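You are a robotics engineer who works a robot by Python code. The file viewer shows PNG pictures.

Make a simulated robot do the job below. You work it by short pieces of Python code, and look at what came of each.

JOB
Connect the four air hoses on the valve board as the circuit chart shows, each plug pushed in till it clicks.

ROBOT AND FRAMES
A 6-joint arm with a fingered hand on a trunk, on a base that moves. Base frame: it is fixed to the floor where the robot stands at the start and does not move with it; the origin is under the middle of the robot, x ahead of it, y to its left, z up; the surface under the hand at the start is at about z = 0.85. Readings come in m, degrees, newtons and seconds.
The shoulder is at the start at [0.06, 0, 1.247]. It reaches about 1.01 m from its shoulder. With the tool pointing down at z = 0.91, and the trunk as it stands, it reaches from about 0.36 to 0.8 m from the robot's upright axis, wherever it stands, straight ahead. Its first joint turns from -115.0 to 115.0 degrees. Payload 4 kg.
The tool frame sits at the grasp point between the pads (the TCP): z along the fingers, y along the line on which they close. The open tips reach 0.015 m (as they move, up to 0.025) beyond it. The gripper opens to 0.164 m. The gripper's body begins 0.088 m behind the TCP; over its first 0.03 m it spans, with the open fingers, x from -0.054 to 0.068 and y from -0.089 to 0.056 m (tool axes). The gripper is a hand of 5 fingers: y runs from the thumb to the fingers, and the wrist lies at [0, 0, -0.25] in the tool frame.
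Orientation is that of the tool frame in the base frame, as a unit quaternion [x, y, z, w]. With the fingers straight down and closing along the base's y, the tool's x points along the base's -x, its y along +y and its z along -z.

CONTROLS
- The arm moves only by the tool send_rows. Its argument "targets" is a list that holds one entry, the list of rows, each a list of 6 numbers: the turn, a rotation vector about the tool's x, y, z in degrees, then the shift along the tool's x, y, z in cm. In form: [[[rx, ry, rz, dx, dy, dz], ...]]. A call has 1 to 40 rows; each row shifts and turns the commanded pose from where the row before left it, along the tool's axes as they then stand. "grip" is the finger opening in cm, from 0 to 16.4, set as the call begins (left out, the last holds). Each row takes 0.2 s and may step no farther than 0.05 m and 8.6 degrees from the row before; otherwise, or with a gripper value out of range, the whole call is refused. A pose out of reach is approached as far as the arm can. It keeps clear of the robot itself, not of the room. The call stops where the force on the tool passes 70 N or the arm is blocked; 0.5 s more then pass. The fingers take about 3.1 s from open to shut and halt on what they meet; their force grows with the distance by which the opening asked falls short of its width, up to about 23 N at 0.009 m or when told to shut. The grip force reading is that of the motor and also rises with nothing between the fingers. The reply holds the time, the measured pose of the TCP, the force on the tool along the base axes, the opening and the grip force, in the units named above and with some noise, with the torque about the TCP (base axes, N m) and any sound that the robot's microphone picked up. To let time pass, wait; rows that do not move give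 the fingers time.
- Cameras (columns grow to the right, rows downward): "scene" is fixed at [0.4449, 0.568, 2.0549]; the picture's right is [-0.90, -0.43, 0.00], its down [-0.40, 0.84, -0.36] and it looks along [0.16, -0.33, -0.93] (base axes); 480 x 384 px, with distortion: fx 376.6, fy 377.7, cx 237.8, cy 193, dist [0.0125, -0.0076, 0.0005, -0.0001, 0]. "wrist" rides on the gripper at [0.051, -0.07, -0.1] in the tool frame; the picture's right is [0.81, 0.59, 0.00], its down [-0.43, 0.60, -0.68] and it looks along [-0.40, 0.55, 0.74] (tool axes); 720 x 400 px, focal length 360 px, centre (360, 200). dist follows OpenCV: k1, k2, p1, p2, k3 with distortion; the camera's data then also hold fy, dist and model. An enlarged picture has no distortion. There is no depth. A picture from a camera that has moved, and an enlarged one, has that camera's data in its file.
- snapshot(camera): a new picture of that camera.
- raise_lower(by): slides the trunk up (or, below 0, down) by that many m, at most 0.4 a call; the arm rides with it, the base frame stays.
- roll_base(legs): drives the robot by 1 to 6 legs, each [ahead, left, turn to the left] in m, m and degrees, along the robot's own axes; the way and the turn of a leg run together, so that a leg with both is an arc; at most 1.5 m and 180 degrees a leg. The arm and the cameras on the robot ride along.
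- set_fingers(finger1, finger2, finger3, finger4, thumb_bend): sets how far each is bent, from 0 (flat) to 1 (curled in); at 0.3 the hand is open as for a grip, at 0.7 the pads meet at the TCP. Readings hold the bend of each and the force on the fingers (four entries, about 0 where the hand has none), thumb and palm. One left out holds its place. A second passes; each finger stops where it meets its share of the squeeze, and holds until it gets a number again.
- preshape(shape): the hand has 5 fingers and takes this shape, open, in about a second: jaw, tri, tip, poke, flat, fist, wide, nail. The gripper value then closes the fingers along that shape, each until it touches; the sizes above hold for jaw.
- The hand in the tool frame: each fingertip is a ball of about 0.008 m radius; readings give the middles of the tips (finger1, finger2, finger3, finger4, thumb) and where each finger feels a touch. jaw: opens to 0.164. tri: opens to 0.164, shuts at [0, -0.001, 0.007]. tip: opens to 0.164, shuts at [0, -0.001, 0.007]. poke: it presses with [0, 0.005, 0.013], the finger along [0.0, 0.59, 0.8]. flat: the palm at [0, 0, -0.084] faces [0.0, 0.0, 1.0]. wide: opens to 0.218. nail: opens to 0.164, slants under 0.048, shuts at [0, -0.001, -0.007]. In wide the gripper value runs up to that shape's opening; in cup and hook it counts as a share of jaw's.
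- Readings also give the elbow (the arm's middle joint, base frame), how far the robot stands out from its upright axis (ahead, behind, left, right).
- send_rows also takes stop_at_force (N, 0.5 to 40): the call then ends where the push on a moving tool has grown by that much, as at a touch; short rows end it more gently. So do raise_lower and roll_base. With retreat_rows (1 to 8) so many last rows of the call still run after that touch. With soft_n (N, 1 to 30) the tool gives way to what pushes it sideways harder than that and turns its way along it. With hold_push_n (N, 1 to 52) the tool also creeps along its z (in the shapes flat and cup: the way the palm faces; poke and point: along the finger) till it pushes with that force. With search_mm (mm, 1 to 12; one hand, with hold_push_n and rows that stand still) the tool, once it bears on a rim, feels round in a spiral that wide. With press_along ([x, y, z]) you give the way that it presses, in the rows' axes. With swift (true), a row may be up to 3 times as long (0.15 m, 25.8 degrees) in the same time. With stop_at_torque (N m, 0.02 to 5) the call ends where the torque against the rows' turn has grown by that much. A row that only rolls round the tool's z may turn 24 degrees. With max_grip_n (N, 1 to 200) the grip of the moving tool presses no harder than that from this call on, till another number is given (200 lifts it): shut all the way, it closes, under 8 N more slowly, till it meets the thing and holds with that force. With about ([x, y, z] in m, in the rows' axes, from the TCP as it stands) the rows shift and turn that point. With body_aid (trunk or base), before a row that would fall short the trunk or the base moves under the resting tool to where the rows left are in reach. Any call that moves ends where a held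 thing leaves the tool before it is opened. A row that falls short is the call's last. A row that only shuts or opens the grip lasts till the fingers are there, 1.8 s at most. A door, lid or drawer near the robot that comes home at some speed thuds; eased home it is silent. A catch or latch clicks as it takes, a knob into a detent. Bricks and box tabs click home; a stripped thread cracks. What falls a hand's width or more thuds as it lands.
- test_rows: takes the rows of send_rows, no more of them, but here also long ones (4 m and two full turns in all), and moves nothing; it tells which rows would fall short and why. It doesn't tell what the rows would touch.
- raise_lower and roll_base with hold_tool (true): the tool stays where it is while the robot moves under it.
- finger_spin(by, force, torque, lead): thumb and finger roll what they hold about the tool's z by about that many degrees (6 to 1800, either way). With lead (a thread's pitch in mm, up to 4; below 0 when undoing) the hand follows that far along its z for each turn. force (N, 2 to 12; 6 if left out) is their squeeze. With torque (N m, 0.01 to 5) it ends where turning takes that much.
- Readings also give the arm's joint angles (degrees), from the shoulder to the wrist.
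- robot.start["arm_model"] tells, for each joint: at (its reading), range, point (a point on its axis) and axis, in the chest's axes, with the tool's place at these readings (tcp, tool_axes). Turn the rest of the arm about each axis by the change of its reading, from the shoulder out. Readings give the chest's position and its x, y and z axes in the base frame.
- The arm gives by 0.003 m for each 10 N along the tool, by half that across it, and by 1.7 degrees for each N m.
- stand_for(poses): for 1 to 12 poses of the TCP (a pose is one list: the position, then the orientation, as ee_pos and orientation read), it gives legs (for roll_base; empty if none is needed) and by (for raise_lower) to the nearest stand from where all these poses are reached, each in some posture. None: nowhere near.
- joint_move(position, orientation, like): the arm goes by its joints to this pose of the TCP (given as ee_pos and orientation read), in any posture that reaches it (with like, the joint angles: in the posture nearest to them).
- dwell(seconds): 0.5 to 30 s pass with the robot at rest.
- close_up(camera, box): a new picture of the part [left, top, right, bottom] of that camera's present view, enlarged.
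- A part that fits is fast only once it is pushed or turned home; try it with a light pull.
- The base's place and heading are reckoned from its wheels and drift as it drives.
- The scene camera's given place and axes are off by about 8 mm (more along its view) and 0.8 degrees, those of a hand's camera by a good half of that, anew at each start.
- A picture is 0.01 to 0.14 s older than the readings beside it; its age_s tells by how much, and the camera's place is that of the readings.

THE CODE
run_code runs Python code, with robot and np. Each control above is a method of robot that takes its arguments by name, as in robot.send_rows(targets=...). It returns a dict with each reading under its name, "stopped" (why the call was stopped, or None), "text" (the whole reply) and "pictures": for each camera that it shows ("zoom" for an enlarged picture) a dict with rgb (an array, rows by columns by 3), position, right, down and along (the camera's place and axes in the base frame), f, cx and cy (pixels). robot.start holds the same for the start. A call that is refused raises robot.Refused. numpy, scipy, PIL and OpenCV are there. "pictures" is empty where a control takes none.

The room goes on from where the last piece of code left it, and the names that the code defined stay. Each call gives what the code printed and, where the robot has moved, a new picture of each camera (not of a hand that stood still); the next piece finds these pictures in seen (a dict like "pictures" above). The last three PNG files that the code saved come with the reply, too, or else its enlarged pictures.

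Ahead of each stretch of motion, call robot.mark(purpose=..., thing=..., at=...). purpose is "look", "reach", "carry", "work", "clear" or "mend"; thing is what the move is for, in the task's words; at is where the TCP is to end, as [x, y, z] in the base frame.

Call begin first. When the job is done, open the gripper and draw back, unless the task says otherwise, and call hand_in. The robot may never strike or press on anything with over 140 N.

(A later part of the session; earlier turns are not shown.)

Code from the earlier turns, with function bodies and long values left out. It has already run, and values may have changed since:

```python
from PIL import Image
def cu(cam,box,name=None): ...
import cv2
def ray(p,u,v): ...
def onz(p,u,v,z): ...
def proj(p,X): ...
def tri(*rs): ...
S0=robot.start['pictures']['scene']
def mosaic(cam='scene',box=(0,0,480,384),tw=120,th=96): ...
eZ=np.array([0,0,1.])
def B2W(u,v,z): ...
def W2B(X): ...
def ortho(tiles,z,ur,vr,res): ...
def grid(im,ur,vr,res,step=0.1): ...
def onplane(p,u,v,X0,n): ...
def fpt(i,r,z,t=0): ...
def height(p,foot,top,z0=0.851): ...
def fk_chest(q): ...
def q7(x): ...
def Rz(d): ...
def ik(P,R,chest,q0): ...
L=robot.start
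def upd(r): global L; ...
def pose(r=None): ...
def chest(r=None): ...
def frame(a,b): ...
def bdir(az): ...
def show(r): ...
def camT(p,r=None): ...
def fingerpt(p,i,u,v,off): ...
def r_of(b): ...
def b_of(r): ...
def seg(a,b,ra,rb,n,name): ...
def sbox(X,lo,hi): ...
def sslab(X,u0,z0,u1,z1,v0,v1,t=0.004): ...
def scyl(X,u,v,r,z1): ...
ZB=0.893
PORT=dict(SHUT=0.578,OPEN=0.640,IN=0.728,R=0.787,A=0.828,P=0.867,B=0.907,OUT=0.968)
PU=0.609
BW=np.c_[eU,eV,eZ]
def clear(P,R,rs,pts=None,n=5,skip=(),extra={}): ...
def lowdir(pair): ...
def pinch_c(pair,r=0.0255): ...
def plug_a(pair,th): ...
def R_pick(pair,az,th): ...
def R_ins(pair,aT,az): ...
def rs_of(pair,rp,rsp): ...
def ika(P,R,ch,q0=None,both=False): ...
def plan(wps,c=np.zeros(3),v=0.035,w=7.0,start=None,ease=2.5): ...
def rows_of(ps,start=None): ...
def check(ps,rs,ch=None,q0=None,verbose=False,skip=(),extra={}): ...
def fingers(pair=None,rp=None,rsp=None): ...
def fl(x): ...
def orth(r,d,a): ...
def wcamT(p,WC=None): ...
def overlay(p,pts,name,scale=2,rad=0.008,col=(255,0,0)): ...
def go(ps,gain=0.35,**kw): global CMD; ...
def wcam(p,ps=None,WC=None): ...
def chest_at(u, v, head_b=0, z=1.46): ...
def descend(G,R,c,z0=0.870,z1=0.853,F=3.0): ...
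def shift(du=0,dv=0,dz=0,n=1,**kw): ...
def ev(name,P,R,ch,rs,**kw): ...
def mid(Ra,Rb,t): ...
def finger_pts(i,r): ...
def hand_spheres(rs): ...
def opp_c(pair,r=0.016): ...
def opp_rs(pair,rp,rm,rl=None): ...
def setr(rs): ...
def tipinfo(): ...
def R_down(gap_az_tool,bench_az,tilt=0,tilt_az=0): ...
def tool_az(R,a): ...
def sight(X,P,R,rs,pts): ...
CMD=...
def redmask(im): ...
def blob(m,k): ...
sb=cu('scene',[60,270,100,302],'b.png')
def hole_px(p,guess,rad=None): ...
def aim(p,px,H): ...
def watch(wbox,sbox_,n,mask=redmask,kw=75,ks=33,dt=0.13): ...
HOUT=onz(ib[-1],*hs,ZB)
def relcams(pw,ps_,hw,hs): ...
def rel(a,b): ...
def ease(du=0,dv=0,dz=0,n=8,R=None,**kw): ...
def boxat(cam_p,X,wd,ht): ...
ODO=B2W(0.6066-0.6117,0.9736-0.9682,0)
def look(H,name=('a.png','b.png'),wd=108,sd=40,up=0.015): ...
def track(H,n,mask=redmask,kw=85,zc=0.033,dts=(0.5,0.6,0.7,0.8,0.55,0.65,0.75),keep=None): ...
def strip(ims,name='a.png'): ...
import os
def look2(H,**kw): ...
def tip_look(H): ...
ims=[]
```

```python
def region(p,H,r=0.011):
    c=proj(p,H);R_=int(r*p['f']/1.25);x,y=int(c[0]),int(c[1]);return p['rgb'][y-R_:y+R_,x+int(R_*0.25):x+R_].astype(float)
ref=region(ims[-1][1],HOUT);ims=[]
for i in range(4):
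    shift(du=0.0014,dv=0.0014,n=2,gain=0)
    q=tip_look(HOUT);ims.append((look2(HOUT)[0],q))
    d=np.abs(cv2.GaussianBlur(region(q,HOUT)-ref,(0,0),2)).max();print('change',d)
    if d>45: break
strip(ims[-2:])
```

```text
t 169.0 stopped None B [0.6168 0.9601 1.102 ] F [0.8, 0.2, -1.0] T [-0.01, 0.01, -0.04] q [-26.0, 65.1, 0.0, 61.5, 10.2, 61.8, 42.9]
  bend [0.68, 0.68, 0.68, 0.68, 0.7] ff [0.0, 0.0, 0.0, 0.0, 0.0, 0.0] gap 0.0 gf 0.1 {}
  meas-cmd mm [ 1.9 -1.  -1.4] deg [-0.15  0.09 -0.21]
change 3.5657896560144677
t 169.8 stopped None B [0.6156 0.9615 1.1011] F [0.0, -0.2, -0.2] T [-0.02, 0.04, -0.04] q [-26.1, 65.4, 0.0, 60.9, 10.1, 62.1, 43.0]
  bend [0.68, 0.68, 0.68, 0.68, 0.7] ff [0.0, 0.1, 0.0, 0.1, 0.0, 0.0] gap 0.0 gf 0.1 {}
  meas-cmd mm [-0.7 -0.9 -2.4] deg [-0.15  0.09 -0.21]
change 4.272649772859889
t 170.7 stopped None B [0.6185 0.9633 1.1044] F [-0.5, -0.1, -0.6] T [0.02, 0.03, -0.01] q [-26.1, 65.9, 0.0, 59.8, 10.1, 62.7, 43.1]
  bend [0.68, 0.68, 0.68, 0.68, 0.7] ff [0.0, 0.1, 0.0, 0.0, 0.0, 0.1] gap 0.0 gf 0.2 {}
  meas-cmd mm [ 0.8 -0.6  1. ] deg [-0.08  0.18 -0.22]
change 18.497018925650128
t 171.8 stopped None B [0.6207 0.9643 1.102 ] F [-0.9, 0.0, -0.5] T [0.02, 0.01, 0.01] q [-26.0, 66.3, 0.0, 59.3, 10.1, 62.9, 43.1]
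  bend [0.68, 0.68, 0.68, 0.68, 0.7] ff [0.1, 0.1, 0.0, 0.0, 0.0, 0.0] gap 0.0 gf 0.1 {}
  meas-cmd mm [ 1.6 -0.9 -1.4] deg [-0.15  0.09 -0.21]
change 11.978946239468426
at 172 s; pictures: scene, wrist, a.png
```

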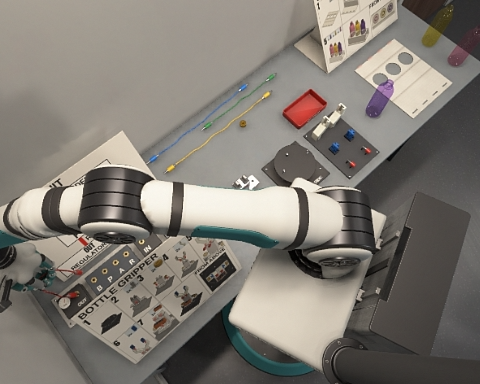

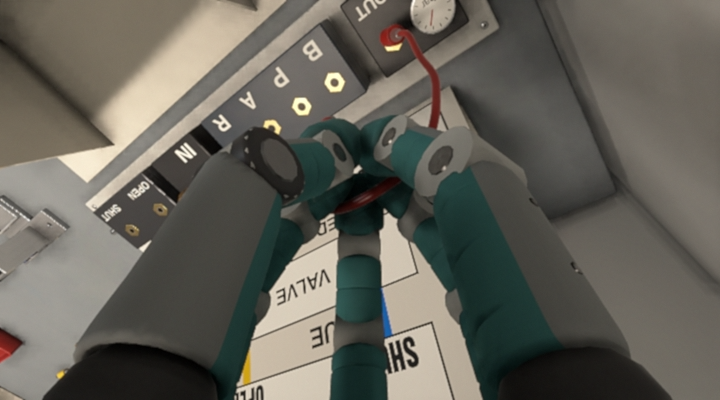

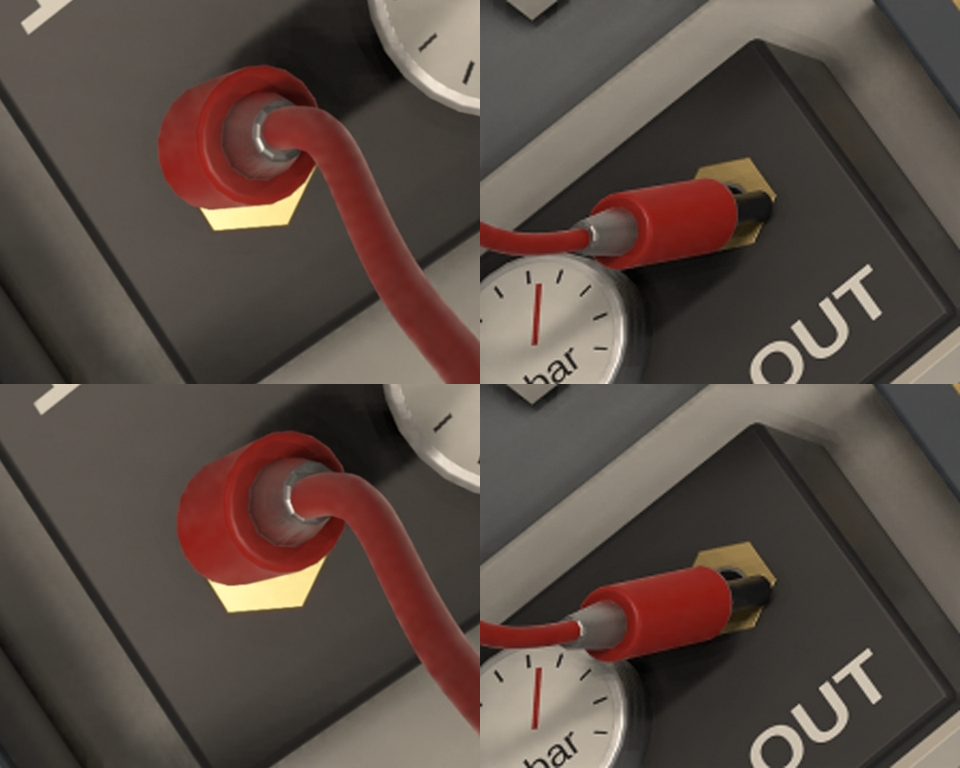

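```python
import io,contextlib
def quiet(f,*a,**k):
    with contextlib.redirect_stdout(io.StringIO()): return f(*a,**k)
ref=region(ims[-1][1],HOUT);ims=[]
for i in range(8):
    quiet(shift,dz=0.0005,n=1,gain=0)
    q=tip_look(HOUT);ims.append((look2(HOUT)[0],q))
    d=np.abs(cv2.GaussianBlur(region(q,HOUT)-ref,(0,0),2)).max();print('change',d,W2B(CMD[0]))
    if d>45: break
strip(ims[-2:])
```

```text
change 11.54754149782758 [0.6191 0.9652 1.1039]
change 20.910344722577168 [0.6191 0.9652 1.1044]
change 28.655888380116835 [0.6191 0.9652 1.1049]
change 31.114848754442065 [0.6191 0.9652 1.1054]
change 71.25584345638089 [0.6191 0.9652 1.1059]
at 176 s; pictures: scene, wrist, a.png
```

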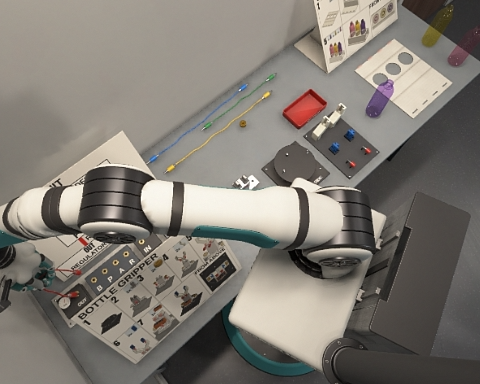

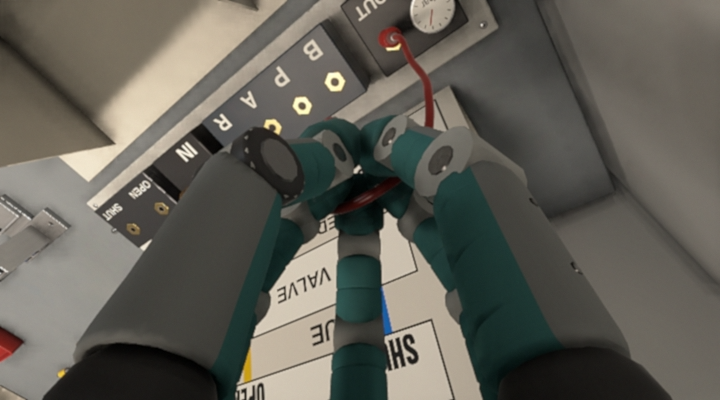

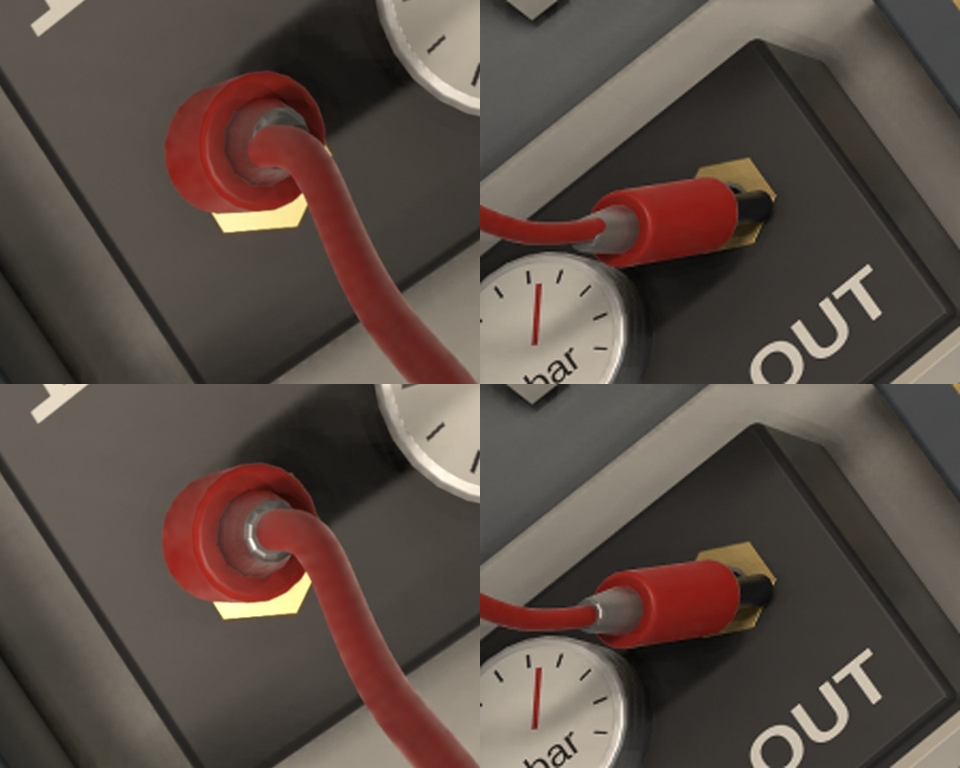

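```python
sb2=cu('scene',[20,240,110,312],'a.png')
wc=cu('wrist',[260,0,520,230],'b.png')
# short tip as it hung at the first hover, relative to the hand
P106=B2W(0.60,0.925,1.135)
for z in (0.99,1.0,1.01,1.02,1.03): print(z,np.round(W2B(onz(sb,232,152,z)+ODO-P106)*1000))
print(W2B(CMD[0]))
```

```text
0.99 [  -9.    3. -145.]
1.0 [ -12.    1. -135.]
1.01 [ -16.   -1. -125.]
1.02 [ -20.   -3. -115.]
1.03 [ -24.   -5. -105.]
[0.6191 0.9652 1.1059]
at 176 s; pictures: a.png, b.png
```

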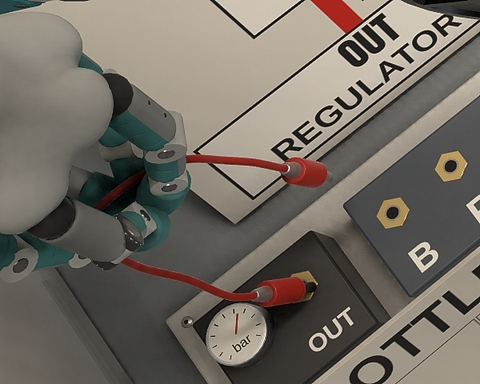

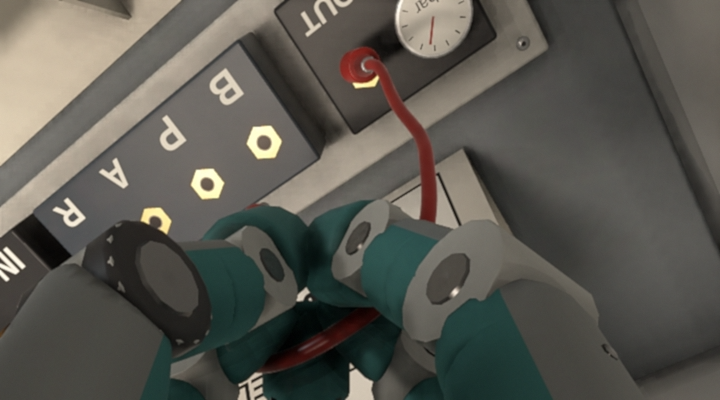

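```python
q=tip_look(HOUT);print(proj(q,HOUT),q['f'])
Tt=W2B(onz(q,279,205,ZB+0.0005)-HOUT)*1000;print(Tt)
X0=W2B(CMD[0]);X1=np.array([0.5931+(Tt[0]-1.1)/1000,0.9373+(Tt[1]+0.3+1.5)/1000,1.1025])
s=(1-np.cos(np.pi*np.arange(1,13)/12))/2
go([(B2W(*(X0+(X1-X0)*np.array([t,t,min(1,2.5*t)]))),CMD[1]) for t in s],gain=0)
ims=[(look2(HOUT)[0],tip_look(HOUT))]
quiet(shift,dz=0.0025,n=6,gain=0)
ims.append((look2(HOUT)[0],tip_look(HOUT)))
strip(ims)
```

```text
[244.8402 205.505 ] 5957.0
[-4.4328 -4.9409  0.5   ]
t 178.6 stopped None B [0.5883 0.9337 1.1027] F [0.4, -0.3, 0.2] T [-0.04, -0.02, 0.01] q [-26.3, 59.1, 0.0, 73.5, 10.7, 55.9, 41.5]
  bend [0.68, 0.68, 0.68, 0.68, 0.7] ff [0.0, 0.0, 0.0, 0.0, 0.1, 0.0] gap 0.0 gf 0.0 {}
  meas-cmd mm [ 0.7 -0.5  0.2] deg [ 0.05 -0.14  0.44]
at 180 s; pictures: scene, wrist, a.png
```

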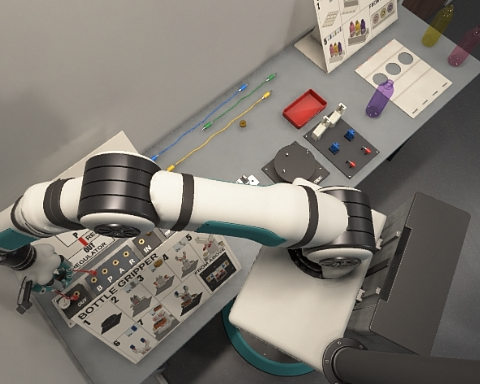

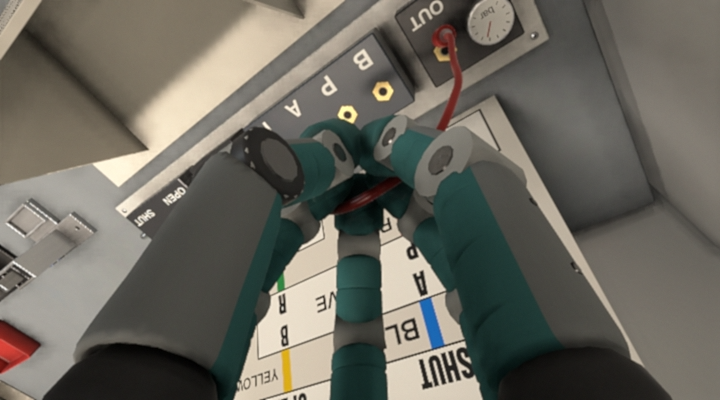

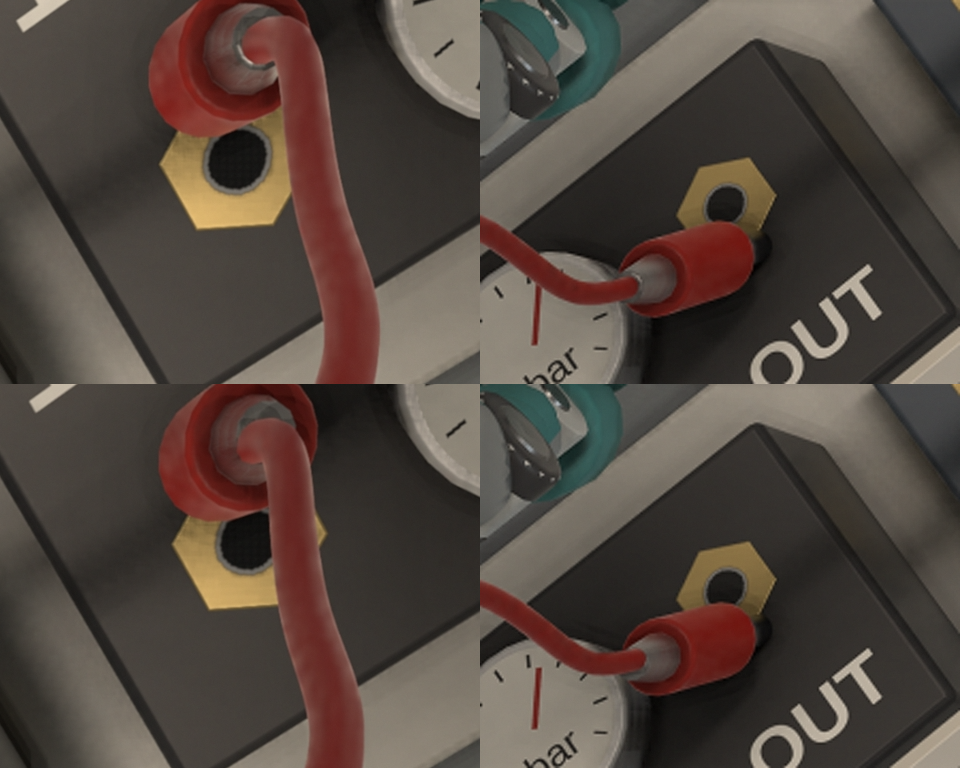

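```python
Rl=R_down(0,-90)   # hose plane along u, long end on the far side
ps=plan([(B2W(0.590,0.925,1.135),CMD[1]),(B2W(0.60,0.62,1.14),mid(CMD[1],Rl,0.25)),(B2W(0.655,0.47,1.09),Rl)],v=0.024,w=6,ease=4)
check(ps,[0.01]*5)
robot.mark(purpose='mend',thing='red hose',at=fl(B2W(0.655,0.26,0.875)))
go(ps)
sb=cu('scene',[130,100,260,204],'b.png')
```

```text
29 rows; qmin [-26.  33.  74.   0.  23.  37.] qmax [ 20.  59. 120.  11.  58.  92.] maxstep [3. 3. 5. 1. 2. 6.] end [ 20.  39. 118.   0.  23.  92.] 
    [(59, 'bsign', 'f5mid', 0), (69, 'rib2', 'f5mid', 0), (80, 'rib1', 'f5mid', 14), (84, 'lwall', 'cam', 0), (128, 'air', 'f1prox', 25)]
t 186.9 stopped None B [0.6567 0.4695 1.0889] F [0.0, -0.2, -0.8] T [0.01, -0.04, 0.02] q [19.4, 38.9, 0.0, 118.1, 0.4, 23.0, 92.0]
  bend [0.68, 0.68, 0.68, 0.68, 0.7] ff [0.0, 0.1, 0.1, 0.1, 0.0, 0.0] gap 0.0 gf 0.1 {}
  meas-cmd mm [ 1.7 -0.5 -1.1] deg [ 0.13 -0.09  0.25]
at 187 s; pictures: scene, wrist, b.png
```

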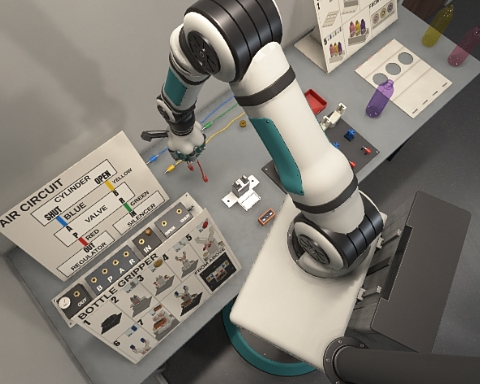

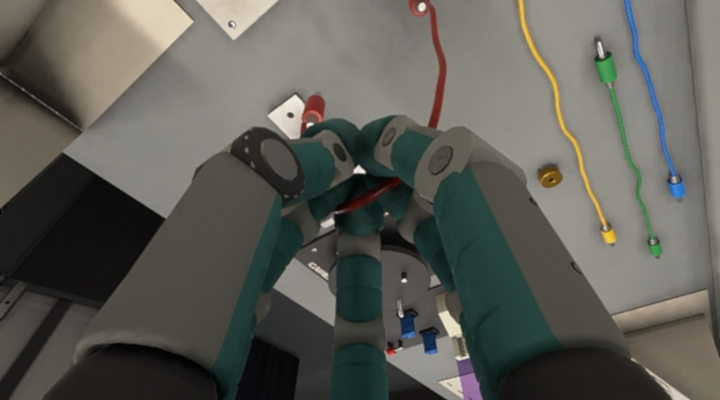

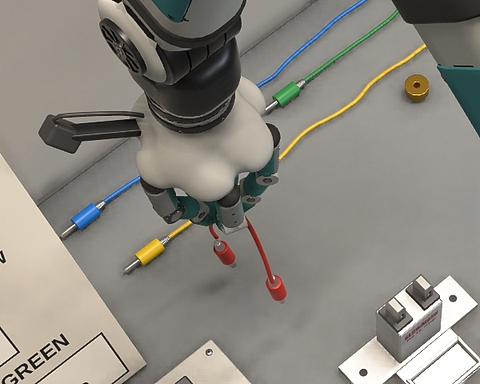

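```python
ps=plan([(B2W(0.655,0.462,1.057),Rl),(B2W(0.655,0.365,0.985),Rl),(B2W(0.655,0.27,0.91),Rl),(B2W(0.655,0.25,0.875),Rl)],v=0.018,ease=3)
check(ps,[0.03]*5)
go(ps)
sb=cu('scene',[140,100,270,204],'b.png')
```

```text
21 rows; qmin [19. 39. 92. -0. 14. 66.] qmax [ 46.  74. 118.   0.  23.  93.] maxstep [2. 2. 2. 0. 2. 2.] end [46. 74. 92.  0. 14. 66.] 
    [(9, 'table', 'f1tip', 20), (29, 'turn', 'f4prox', 20), (31, 'module', 'f4prox', 18), (40, 'nut', 'f2mid', 20), (107, 'air', 'cam', 4)]
t 195.8 stopped None B [0.6578 0.2504 0.8746] F [0.3, 0.8, 0.2] T [-0.01, 0.01, 0.02] q [46.0, 73.9, 0.0, 91.6, 0.7, 14.6, 65.2]
  bend [0.68, 0.68, 0.68, 0.68, 0.7] ff [0.0, 0.1, 0.0, 0.0, 0.0, 0.0] gap 0.0 gf 0.0 {}
  meas-cmd mm [ 2.8  0.4 -0.4] deg [ 0.25 -0.07  0.25]
at 196 s; pictures: scene, wrist, b.png
```

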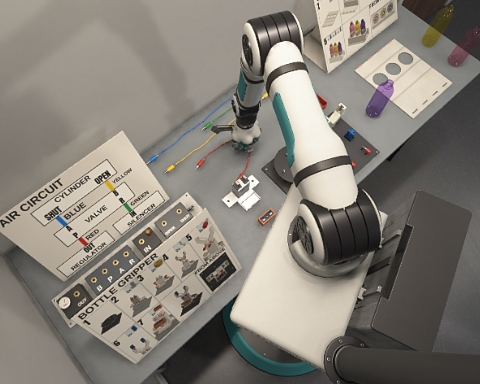

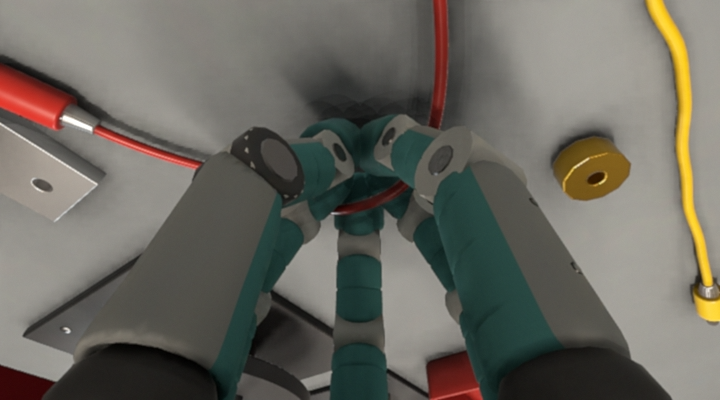

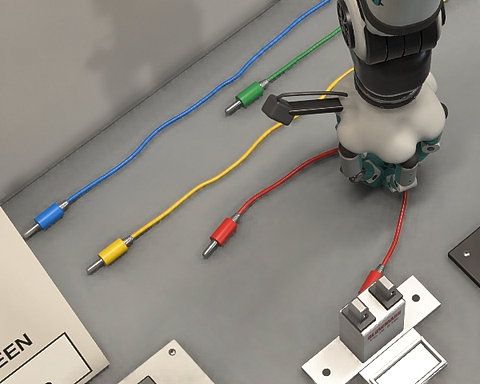

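```python
robot.mark(purpose='clear',thing='red hose',at=fl(CMD[0]+[0,0,0.05]))
setr([0.02,0.036,0.036,0.02,0.02])
ps=plan([(CMD[0]+[0,0,0.05],CMD[1])],v=0.012,ease=3)
go(ps);tipinfo()
sb=cu('scene',[170,120,270,200],'b.png')
```

```text
t 197.1 stopped None B [0.6577 0.2504 0.8746] F [-0.1, 0.3, -0.1] T [-0.01, 0.02, -0.01] q [46.0, 73.8, 0.0, 91.6, 0.7, 14.6, 65.1]
  bend [0.64, 0.59, 0.59, 0.64, 0.64] ff [0.0, 0.0, 0.0, 0.1, 0.0, 0.0] gap 0.009 gf 0.2 {}
  r [20.7 29.8 28.9 20.5 19.6] az [ 107.   37.  -36. -107. -179.] z [6.6 7.4 7.4 7.4 6.7]
t 198.8 stopped None B [0.6558 0.2507 0.9242] F [-1.6, 0.4, 0.5] T [0.03, 0.0, 0.04] q [46.0, 66.1, 0.0, 97.9, 0.6, 16.0, 65.1]
  bend [0.64, 0.56, 0.56, 0.64, 0.64] ff [0.0, 0.0, 0.0, 0.0, 0.1, 0.1] gap 0.009 gf 0.0 {}
  meas-cmd mm [-0.2  0.6 -0.7] deg [ 0.16 -0.04  0.16]
  r [20.7 36.5 36.7 20.5 19.6] az [ 107.   38.  -38. -107. -179.] z [6.6 6.7 7.4 7.4 6.7]
at 199 s; pictures: scene, wrist, b.png
```

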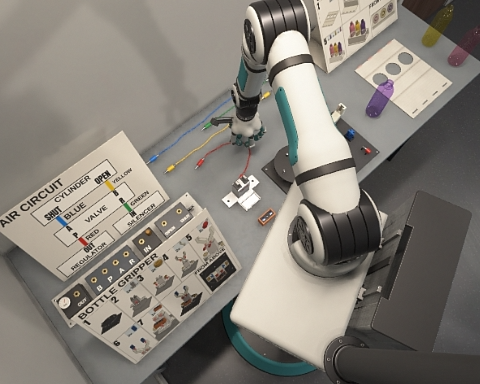

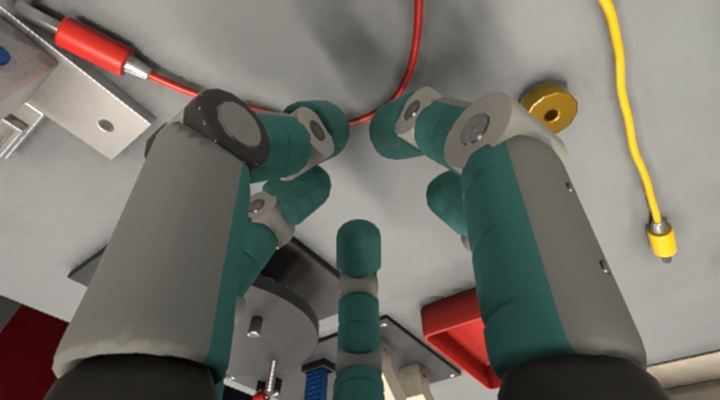

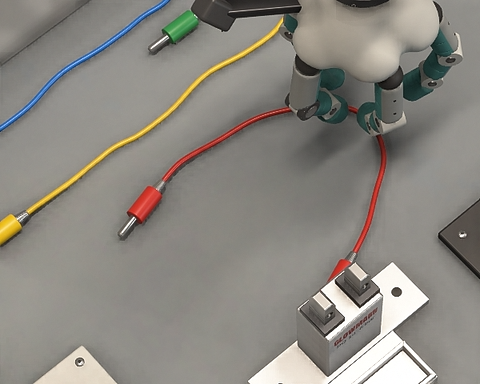

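```python
pp=[W2B(onz(sb,u,v,0.8575)) for u,v in [(121,237),(135,216),(155,191),(164,181)]];print(np.array(pp));az=np.degrees(np.arctan2(*(pp[0]-pp[3])[[1,0]]));print(az)
print('nut by wrist',W2B(onz(wcam(seen['wrist']),551,115,0.858)),'yellow right plug',W2B(onz(wcam(seen['wrist']),662,243,0.8575)))
G=pp[1]+(pp[2]-pp[1])*0.62+W2B(ODO)*0.5
for pr in ('23','34','12'):
    print(pr)
    R=R_pick(pr,az,45);cc=pinch_c(pr,0.024);ev('pick',B2W(G[0],G[1],0.859)-R@cc,R,chest(),[0.028]*5)
    for port in ('OUT','P'):
        R=R_ins(pr,plug_a(pr,45),-90);ev(port,B2W(PU,PORT[port],0.928)-R@cc,R,chest(),[0.018]*5)
    R=R_pick(pr,-90,45);ev('pick2',B2W(0.6,0.79,0.902)-R@cc,R,chest(),[0.028]*5)
print(L['joint angles'])
```

```text
[[0.7057 0.4359 0.8575]
 [0.712  0.4176 0.8575]
 [0.7179 0.3936 0.8575]
 [0.7197 0.3834 0.8575]]
104.91110464031273
nut by wrist [0.7311 0.1852 0.858 ] yellow right plug [0.7655 0.0343 0.8575]
23
    pick [[42, 93, 57, 39, 65, 26], [42, 93, 57, -141, -65, -154]] [(71, 'wall', 'wrist'), (85, 'module', 'f4prox'), (112, 'nut', 'palm')]
    OUT [[-17, 80, 82, 111, 36, -156], [-17, 80, 82, -69, -36, 24]] [(42, 'rib2', 'f1prox'), (44, 'air', 'f4prox'), (57, 'bsign', 'fore')]
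    P [[-7, 77, 94, 110, 41, -167], [-7, 77, 94, -70, -41, 13]] [(44, 'air', 'f4prox'), (47, 'cone', 'f5prox'), (60, 'bsign', 'wrist')]
    pick2 [[-31, 95, 44, -26, 81, -24], [-31, 95, 44, 154, -81, 156]] [(35, 'bsign', 'fore'), (41, 'rib2', 'fore'), (50, 'cone', 'f5tip')]
34
    pick [[42, 93, 57, 39, 65, -46], [42, 93, 57, -141, -65, 134]] [(71, 'wall', 'wrist'), (84, 'module', 'f5prox'), (112, 'nut', 'palm')]
    OUT [[-17, 80, 82, 111, 36, 132], [-17, 80, 82, -69, -36, -48]] [(38, 'air', 'cam'), (42, 'rib2', 'f2prox'), (57, 'bsign', 'fore')]
    P [[-7, 77, 94, 110, 41, 121], [-7, 77, 94, -70, -41, -59]] [(38, 'air', 'cam'), (39, 'cone', 'cam'), (60, 'bsign', 'wrist')]
    pick2 [[-31, 95, 44, -26, 81, -96], [-31, 95, 44, 154, -81, 84]] [(35, 'bsign', 'fore'), (41, 'rib2', 'fore'), (50, 'cone', 'f1tip')]
12
    pick [[42, 93, 57, 39, 65, 98], [42, 93, 57, -141, -65, -82]] [(43, 'wall', 'cam'), (85, 'module', 'f3prox'), (112, 'nut', 'palm')]
    OUT [[-17, 80, 82, 111, 36, -84], [-17, 80, 82, -69, -36, 96]] [(8, 'rib2', 'cam'), (44, 'air', 'f3prox'), (51, 'bsign', 'cam')]
    P [[-7, 77, 94, 110, 41, -95], [-7, 77, 94, -70, -41, 85]] [(44, 'air', 'f3prox'), (48, 'cone', 'palm'), (51, 'bsign', 'cam')]
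    pick2 [[-31, 95, 44, -26, 81, 48], [-31, 95, 44, 154, -81, -132]] [(-7, 'rib2', 'cam'), (35, 'bsign', 'fore'), (50, 'cone', 'f4tip')]
[46.0, 66.1, 0.0, 97.9, 0.6, 16.0, 65.1]
at 199 s; pictures: none, as the robot has not moved
```

```python
pair='23';Rg=R_pick(pair,az,45);c=pinch_c(pair,0.027);G=pp[1]+(pp[2]-pp[1])*0.62+np.array([-0.002,0,0])
ps=plan([(B2W(0.69,0.35,0.93),mid(CMD[1],Rg,0.65)),(B2W(G[0],G[1]-0.003,0.885),Rg)],c,v=0.02,w=6)
check(ps,[0.03]*5)
robot.mark(purpose='reach',thing='red hose plug',at=fl(B2W(G[0],G[1],0.859)-Rg@c))
r=go(ps,grip=3.8);tipinfo();print(r['shape'])
wc=cu('wrist',[240,100,520,300],'a.png')
```

```text
12 rows; qmin [43. 66. 62.  1. 16. 26.] qmax [46. 89. 98. 39. 65. 65.] maxstep [0. 5. 7. 7. 6. 8.] end [43. 89. 62. 39. 65. 26.] 
    [(24, 'table', 'f2tip', 11), (50, 'module', 'f4mid', 0), (54, 'turn', 'f4mid', 0), (71, 'wall', 'wrist', 11), (73, 'nut', 'f2tip', 0)]
t 201.6 stopped None B [0.7105 0.4112 0.905 ] F [-0.3, 0.6, -0.6] T [0.04, -0.03, 0.0] q [42.9, 88.3, 0.0, 62.7, 39.1, 65.3, 25.9]
  bend [0.75, 0.75, 0.75, 0.75, 0.83] ff [0.1, 0.0, 0.0, 0.0, 0.0, 0.0] gap 0.0 gf 0.0 {}
  meas-cmd mm [-0.4  1.3 -0.4] deg [ 0.07  0.3  -0.13]
  r [26.9 26.8 27.2 27.4  0.3] az [ 107.   36.  -36. -108.  -18.] z [-31.1 -30.8 -30.5 -32.4   7.2]
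poke
at 202 s; pictures: scene, wrist, a.png
```

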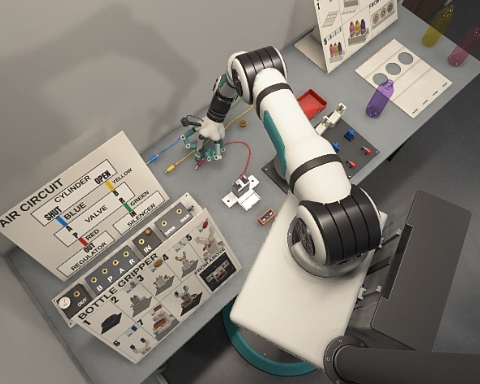

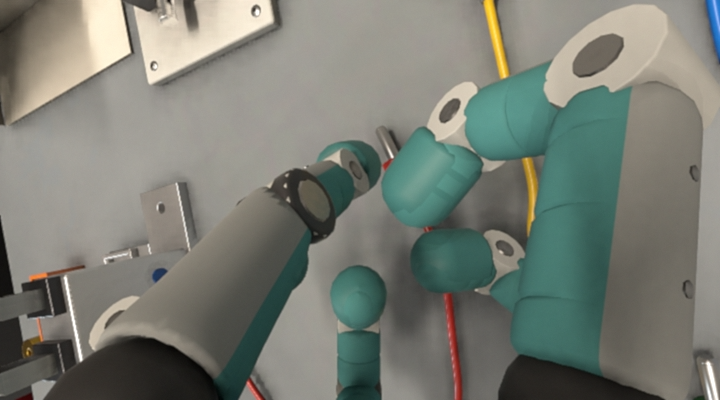

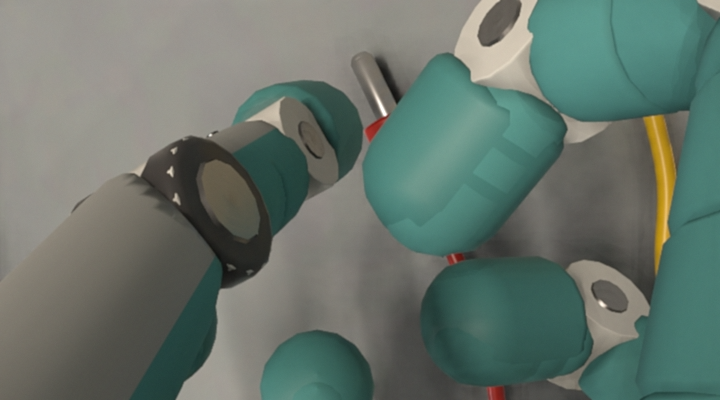

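```python
robot.mark(purpose='mend',thing='red hose plug',at=fl(CMD[0]+[0,0,0.03]))
ease(dz=0.03,n=4)
r=upd(robot.preshape(shape='jaw'));show(r);tipinfo()
robot.mark(purpose='reach',thing='red hose plug',at=fl(B2W(G[0],G[1],0.859)-Rg@c))
P_=CMD[0].copy();s=np.r_[np.zeros(4),np.linspace(0,1,11)[1:]]
r=go([(P_+np.array([0,0,-0.03*t]),CMD[1]) for t in s],grip=3.8);tipinfo();print(r['shape'])
wc=cu('wrist',[240,100,520,300],'a.png')
```

```text
t 202.7 stopped None B [0.711  0.4107 0.9356] F [-0.3, -0.2, -0.5] T [-0.02, -0.03, 0.03] q [42.9, 83.4, 0.0, 67.8, 39.2, 65.1, 25.8]
  bend [0.75, 0.75, 0.75, 0.75, 0.83] ff [0.0, 0.0, 0.0, 0.0, 0.0, 0.0] gap 0.0 gf 0.0 {}
  meas-cmd mm [0.2 0.4 0.3] deg [-0.2   0.11 -0.08]
t 203.6 stopped None B [0.711  0.4107 0.9346] F [0.5, 0.4, -0.4] T [0.01, 0.01, -0.03] q [43.0, 83.3, 0.0, 67.8, 39.1, 65.2, 25.8]
  bend [0.31, 0.31, 0.31, 0.31, 0.32] ff [0.0, 0.1, 0.1, 0.0, 0.0, 0.0] gap 0.1556 gf 0.1 {}
  r [88.3 88.1 88.9 88.5 86.3] az [ 108.   36.  -37. -108. -180.] z [6.7 6.6 7.3 7.4 8.2]
t 209.2 stopped None B [0.7121 0.4086 0.9054] F [-0.2, -0.3, 0.5] T [0.01, -0.02, 0.0] q [43.0, 88.5, 0.0, 62.3, 38.9, 65.5, 26.0]
  bend [0.61, 0.61, 0.61, 0.61, 0.6] ff [0.0, 0.1, 0.1, 0.0, 0.1, 0.0] gap 0.0381 gf 0.1 {}
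  meas-cmd mm [ 1.3 -1.7  0.1] deg [-0.11  0.19 -0.18]
  r [27.6 26.9 25.9 26.6 27. ] az [ 107.   37.  -37. -108.  180.] z [6.9 6.9 7.3 7.3 6.1]
jaw
at 209 s; pictures: scene, wrist, a.png
```

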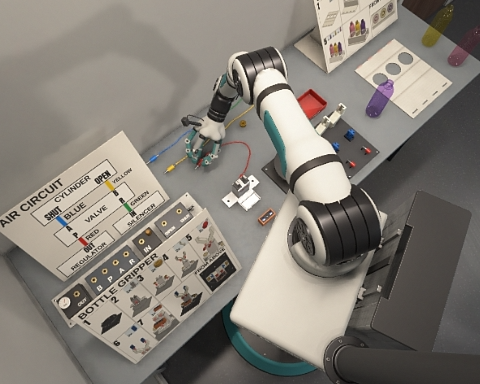

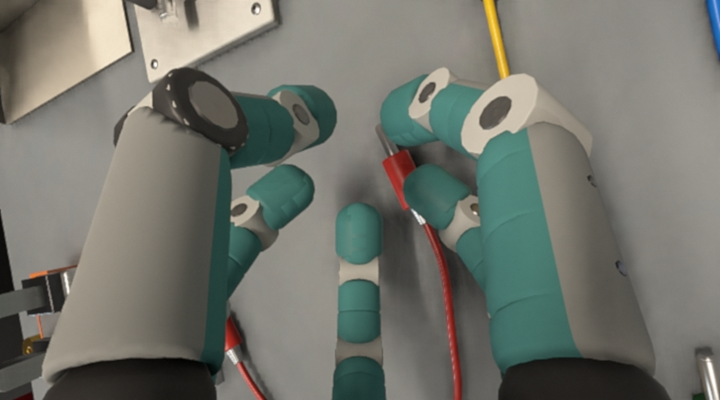

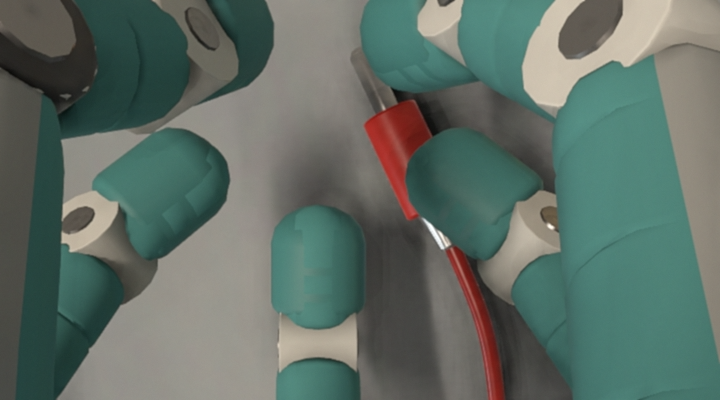

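```python
import inspect
s=robot.snapshot(camera='scene'); w=robot.snapshot(camera='wrist')
from PIL import Image
Image.fromarray(s['pictures']['scene']['rgb']).resize((960,768)).save('s.png')
Image.fromarray(w['pictures']['wrist']['rgb']).save('w.png')
print(w['text'])
```

```text
taken
at 209 s; pictures: s.png, w.png
```

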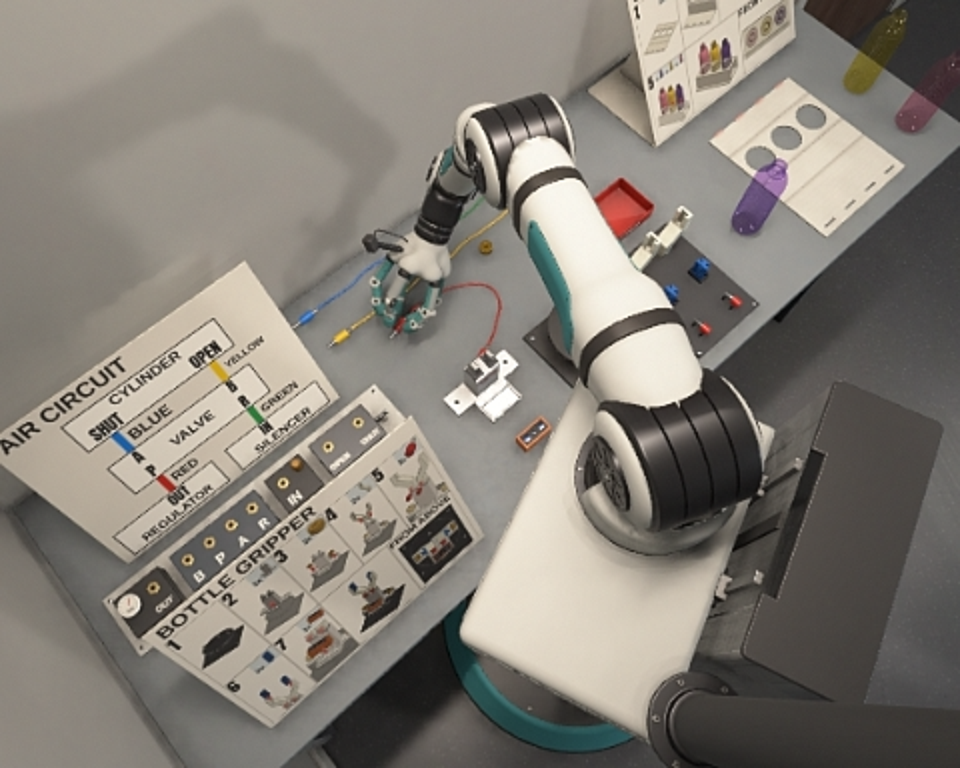

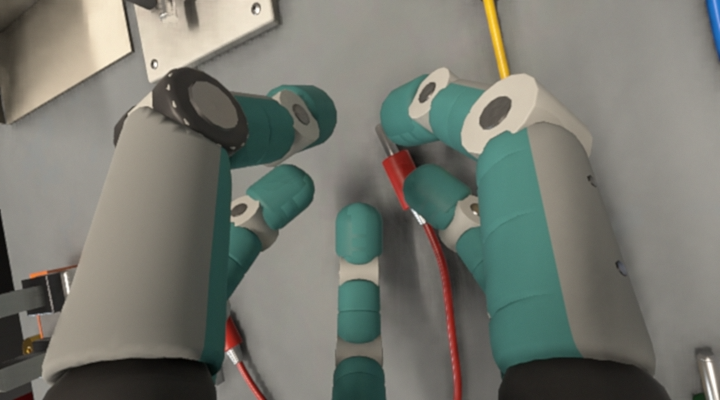

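```python
show(L);tipinfo()
P,R=pose();print('CMD',W2B(CMD[0]), 'pinch',W2B(CMD[0]+CMD[1]@c))
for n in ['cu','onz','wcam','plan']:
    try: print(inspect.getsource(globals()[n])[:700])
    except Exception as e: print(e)
t=np.array(L['fingertips'])
for i in range(5): print(i,W2B(CMD[0]+CMD[1]@t[i]))
wc=cu('wrist',[350,100,470,240],'wc.png')
print(wc['rgb'].shape)
```

```text
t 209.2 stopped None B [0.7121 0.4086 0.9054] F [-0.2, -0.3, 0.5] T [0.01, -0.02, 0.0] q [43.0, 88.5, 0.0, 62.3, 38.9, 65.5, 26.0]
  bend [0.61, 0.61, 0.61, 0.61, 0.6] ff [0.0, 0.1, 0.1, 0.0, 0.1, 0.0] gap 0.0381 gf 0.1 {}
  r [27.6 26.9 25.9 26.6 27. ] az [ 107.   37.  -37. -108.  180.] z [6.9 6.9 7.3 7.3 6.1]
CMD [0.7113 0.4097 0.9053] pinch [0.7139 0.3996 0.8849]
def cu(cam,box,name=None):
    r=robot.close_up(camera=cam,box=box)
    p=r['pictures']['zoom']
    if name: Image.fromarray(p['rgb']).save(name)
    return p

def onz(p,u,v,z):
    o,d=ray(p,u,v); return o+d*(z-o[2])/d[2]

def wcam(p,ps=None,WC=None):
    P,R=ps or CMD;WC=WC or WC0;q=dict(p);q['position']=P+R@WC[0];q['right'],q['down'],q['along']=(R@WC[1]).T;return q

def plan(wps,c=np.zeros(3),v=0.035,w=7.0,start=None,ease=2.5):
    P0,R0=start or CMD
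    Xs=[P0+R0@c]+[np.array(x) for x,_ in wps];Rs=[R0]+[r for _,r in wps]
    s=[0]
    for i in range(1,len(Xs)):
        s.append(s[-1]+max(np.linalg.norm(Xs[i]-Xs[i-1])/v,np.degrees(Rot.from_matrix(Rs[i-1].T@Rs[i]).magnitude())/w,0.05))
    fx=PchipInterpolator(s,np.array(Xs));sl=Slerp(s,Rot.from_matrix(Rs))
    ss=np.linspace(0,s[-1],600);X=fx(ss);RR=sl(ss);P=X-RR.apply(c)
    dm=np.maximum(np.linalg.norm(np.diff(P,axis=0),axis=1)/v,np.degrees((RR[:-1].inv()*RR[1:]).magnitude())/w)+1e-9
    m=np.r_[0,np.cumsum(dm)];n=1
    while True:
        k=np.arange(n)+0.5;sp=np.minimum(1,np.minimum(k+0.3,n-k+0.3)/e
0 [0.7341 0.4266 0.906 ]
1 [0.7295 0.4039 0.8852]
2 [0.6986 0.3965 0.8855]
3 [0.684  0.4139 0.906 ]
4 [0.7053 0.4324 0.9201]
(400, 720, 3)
at 209 s; pictures: wc.png
```

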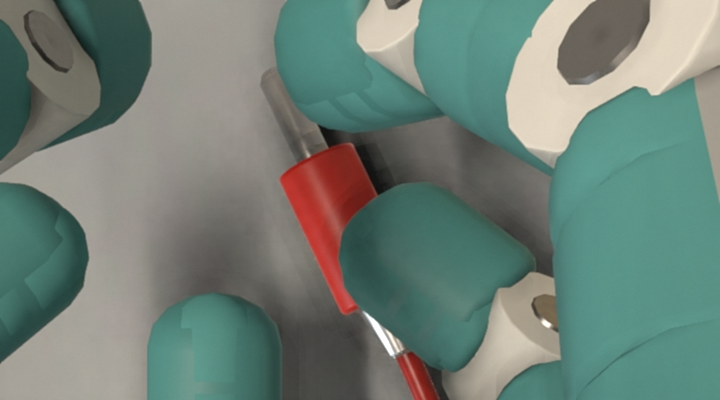

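```python
q=wcam(wc)
for z in (0.857,0.859):
    pts=[W2B(onz(q,u,v,z)) for u,v in [(271,74),(317,163),(399,354)]]
    print(z,pts, np.linalg.norm(np.array(pts[0])-pts[1]),np.linalg.norm(np.array(pts[2])-pts[1]))
    d=np.array(pts[0])-pts[2];print('az',np.degrees(np.arctan2(d[1],d[0])))
# check camera model using fingertips
im=wc['rgb'].copy()
for i in range(5):
    X=CMD[0]+CMD[1]@t[i];u,v=proj(q,X);rr=0.008*q['f']/((X-q['position'])@q['along'])
    cv2.circle(im,(int(u),int(v)),int(rr),(255,255,0),1)
Image.fromarray(im).save('a.png')
print(G, W2B(CMD[1]@plug_a('23',45)))
```

```text
0.857 [array([0.7053, 0.4397, 0.857 ]), array([0.7103, 0.4226, 0.857 ]), array([0.7178, 0.3879, 0.857 ])] 0.01784597395487585 0.03551500709612142
az 103.57621660011614
0.859 [array([0.706 , 0.4393, 0.859 ]), array([0.7109, 0.4224, 0.859 ]), array([0.7183, 0.3881, 0.859 ])] 0.017635119864094915 0.03509538950902508
az 103.576216600116
[0.7136 0.4027 0.8575] [-0.2555  0.9668  0.0005]
at 209 s; pictures: a.png
```

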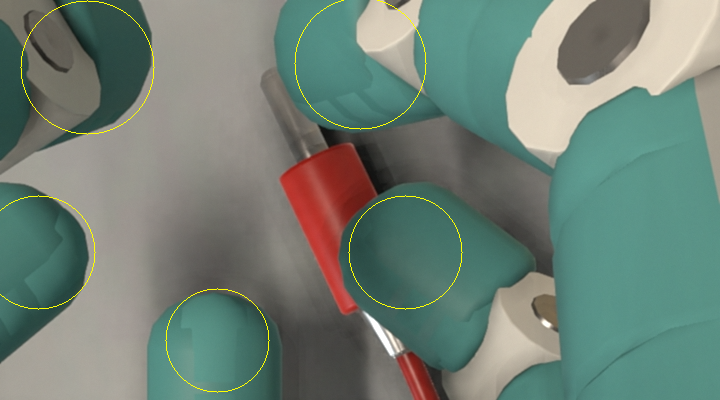

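```python
FF=np.array([0.7106,0.4225,0.857]);az=103.6;dv=np.array([np.cos(np.radians(az)),np.sin(np.radians(az)),0])
G=FF-dv*0.021
Rg=R_pick('23',az,45);c=(t[1]+t[2])/2
print(G,c)
robot.mark(purpose='reach',thing='red hose plug',at=fl(B2W(G[0],G[1],0.858)-Rg@c))
r=descend(G,Rg,c,z0=0.868,z1=0.853,F=3.0)
tipinfo();P,R=pose();t=np.array(L['fingertips'])
for i in (1,2): print(i,W2B(P+R@t[i]),W2B(CMD[0]+CMD[1]@t[i]))
wc=cu('wrist',[340,130,484,230],'wc.png')
sc=cu('scene',boxat(S0,B2W(*G),40,32),'sc.png')
```

```text
[0.7155 0.4021 0.857 ] [0.0003 0.0211 0.0071]
t 211.8 stopped stopped in row 9: the force on the tool changed by as much as was asked; the commanded pose now lies on the row's line, as far along as the tool got B [0.7144 0.4114 0.8787] F [1.3, 0.1, 1.5] T [-0.03, -0.01, 0.01] q [42.9, 92.8, 0.0, 57.8, 40.0, 65.0, 26.4]
  bend [0.61, 0.61, 0.61, 0.61, 0.6] ff [0.0, 0.9, 0.9, 0.0, 0.0, 0.1] gap 0.0379 gf 0.1 {'touch': [None, [0.0157, 0.0294, 0.0118], [-0.0144, 0.0292, 0.0117], None, None]}
  meas-cmd mm [ 1.6 -0.3 -0.1] deg [-0.09  0.11  0.01]
  r [27.6 26.2 26.  26.6 26.8] az [ 107.   36.  -35. -108.  179.] z [6.9 5.7 6.  7.3 6.6]
1 [0.7319 0.4043 0.8596] [0.7309 0.4044 0.8597]
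2 [0.7026 0.3973 0.8594] [0.7016 0.3975 0.8594]
at 212 s; pictures: scene, wrist, wc.png, sc.png
```

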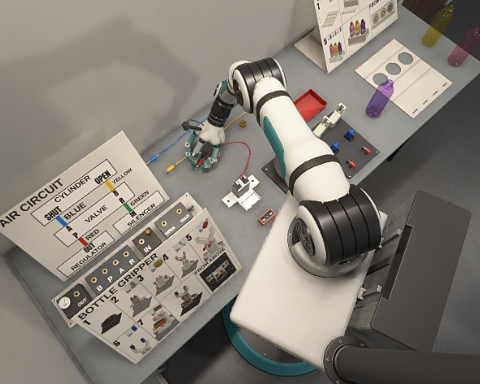

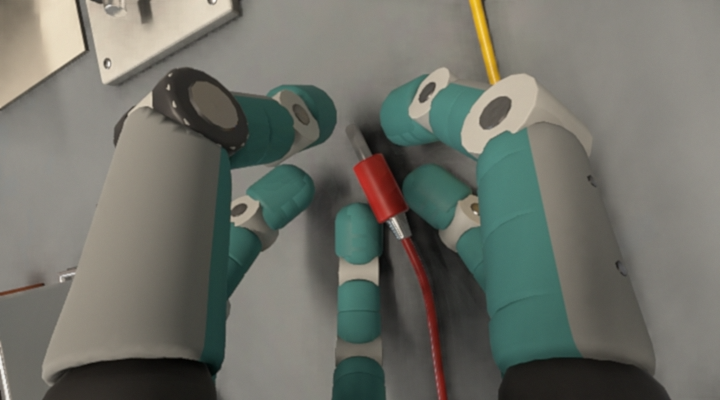

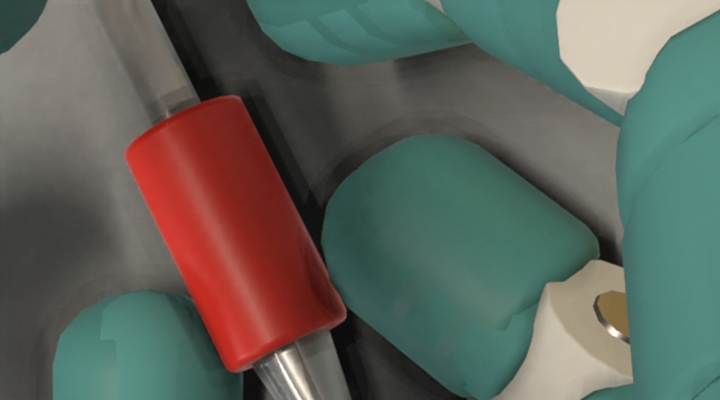

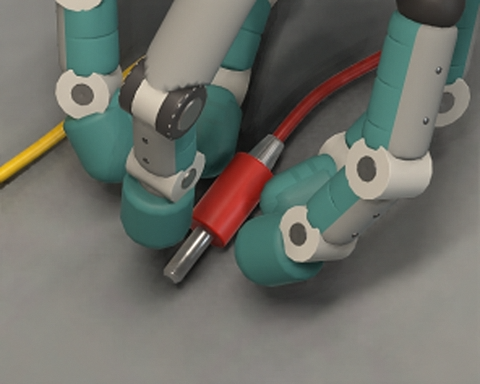

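```python
robot.mark(purpose='reach',thing='red hose plug',at=fl(CMD[0]-eZ*0.002))
def tips(tag=''):
    P,R=pose();t=np.array(L['fingertips']);tipinfo()
    print('  ',tag,'pair',W2B(P+R@t[1]),W2B(P+R@t[2]),'sep',np.round(np.linalg.norm(t[1]-t[2])*1000,1))
    tc=L.get('touch')
    if tc:
        for i,x in enumerate(tc):
            if x is not None: print('    touch',i,np.round((R@(np.array(x)-t[i]))@BW*1000,1),'tool',np.round((np.array(x)-t[i])*1000,1))
r=shift(dz=-0.001,gain=0);tips()
r=go([(CMD[0]-eZ*0.0008,CMD[1]),(CMD[0]-eZ*0.0012,CMD[1]),(CMD[0]-eZ*0.0012,CMD[1])],gain=0,grip=2.0);tips()
wc=cu('wrist',[320,115,500,245],'wc.png')
sc=cu('scene',boxat(S0,B2W(*G),40,32),'sc.png')
```

```text
t 212.4 stopped None B [0.7143 0.4112 0.8788] F [0.7, 0.6, 4.1] T [0.0, -0.01, 0.01] q [42.9, 92.8, 0.0, 57.7, 40.0, 65.1, 26.4]
  bend [0.61, 0.61, 0.61, 0.61, 0.6] ff [0.0, 1.9, 1.9, 0.1, 0.1, 0.0] gap 0.0379 gf 0.1 {'touch': [None, [0.0156, 0.0291, 0.0129], [-0.0147, 0.0289, 0.0124], None, None]}
  meas-cmd mm [ 0.9 -0.3  1. ] deg [-0.06  0.07  0.  ]
  r [27.6 26.7 26.  26.6 26.8] az [ 107.   38.  -35. -108.  179.] z [6.9 7.1 6.  7.3 6.6]
    pair [0.7325 0.4054 0.8588] [0.7024 0.3971 0.8595] sep 31.2
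    touch 1 [-0.4 -1.7 -9.8] tool [-0.8  8.   5.8]
    touch 2 [ 0.3 -0.7 -9.8] tool [0.1 7.5 6.4]
t 218.3 stopped None B [0.7138 0.4111 0.8769] F [-0.4, 0.3, -0.2] T [0.01, 0.0, 0.0] q [43.0, 93.0, 0.0, 57.6, 39.9, 65.1, 26.4]
  bend [0.72, 0.69, 0.69, 0.72, 0.65] ff [10.6, 10.6, 11.1, 0.0, 0.1, 0.0] gap 0.0261 gf 15.9 {'touch': [[0.0068, 0.0001, 0.0035], [0.008, 0.0074, 0.0031], [-0.0082, 0.0072, 0.0026], None, None]}
  meas-cmd mm [ 0.4 -0.4  0.3] deg [-0.06  0.07  0.  ]
  r [ 8.7 15.1 14.8  7.7 11.9] az [ 106.   53.  -52. -109. -177.] z [0.2 2.3 2.8 0.1 2.3]
    pair [0.7266 0.4092 0.8687] [0.7034 0.404  0.8685] sep 23.7
    touch 0 [-1.7  0.2 -4.1] tool [-1.6  2.5  3.3]
    touch 1 [-4.3  0.8  0.7] tool [-4.  -1.8  0.8]
    touch 2 [3.1 2.  1.5] tool [ 3.5 -1.9 -0.2]
at 218 s; pictures: scene, wrist, wc.png, sc.png
```

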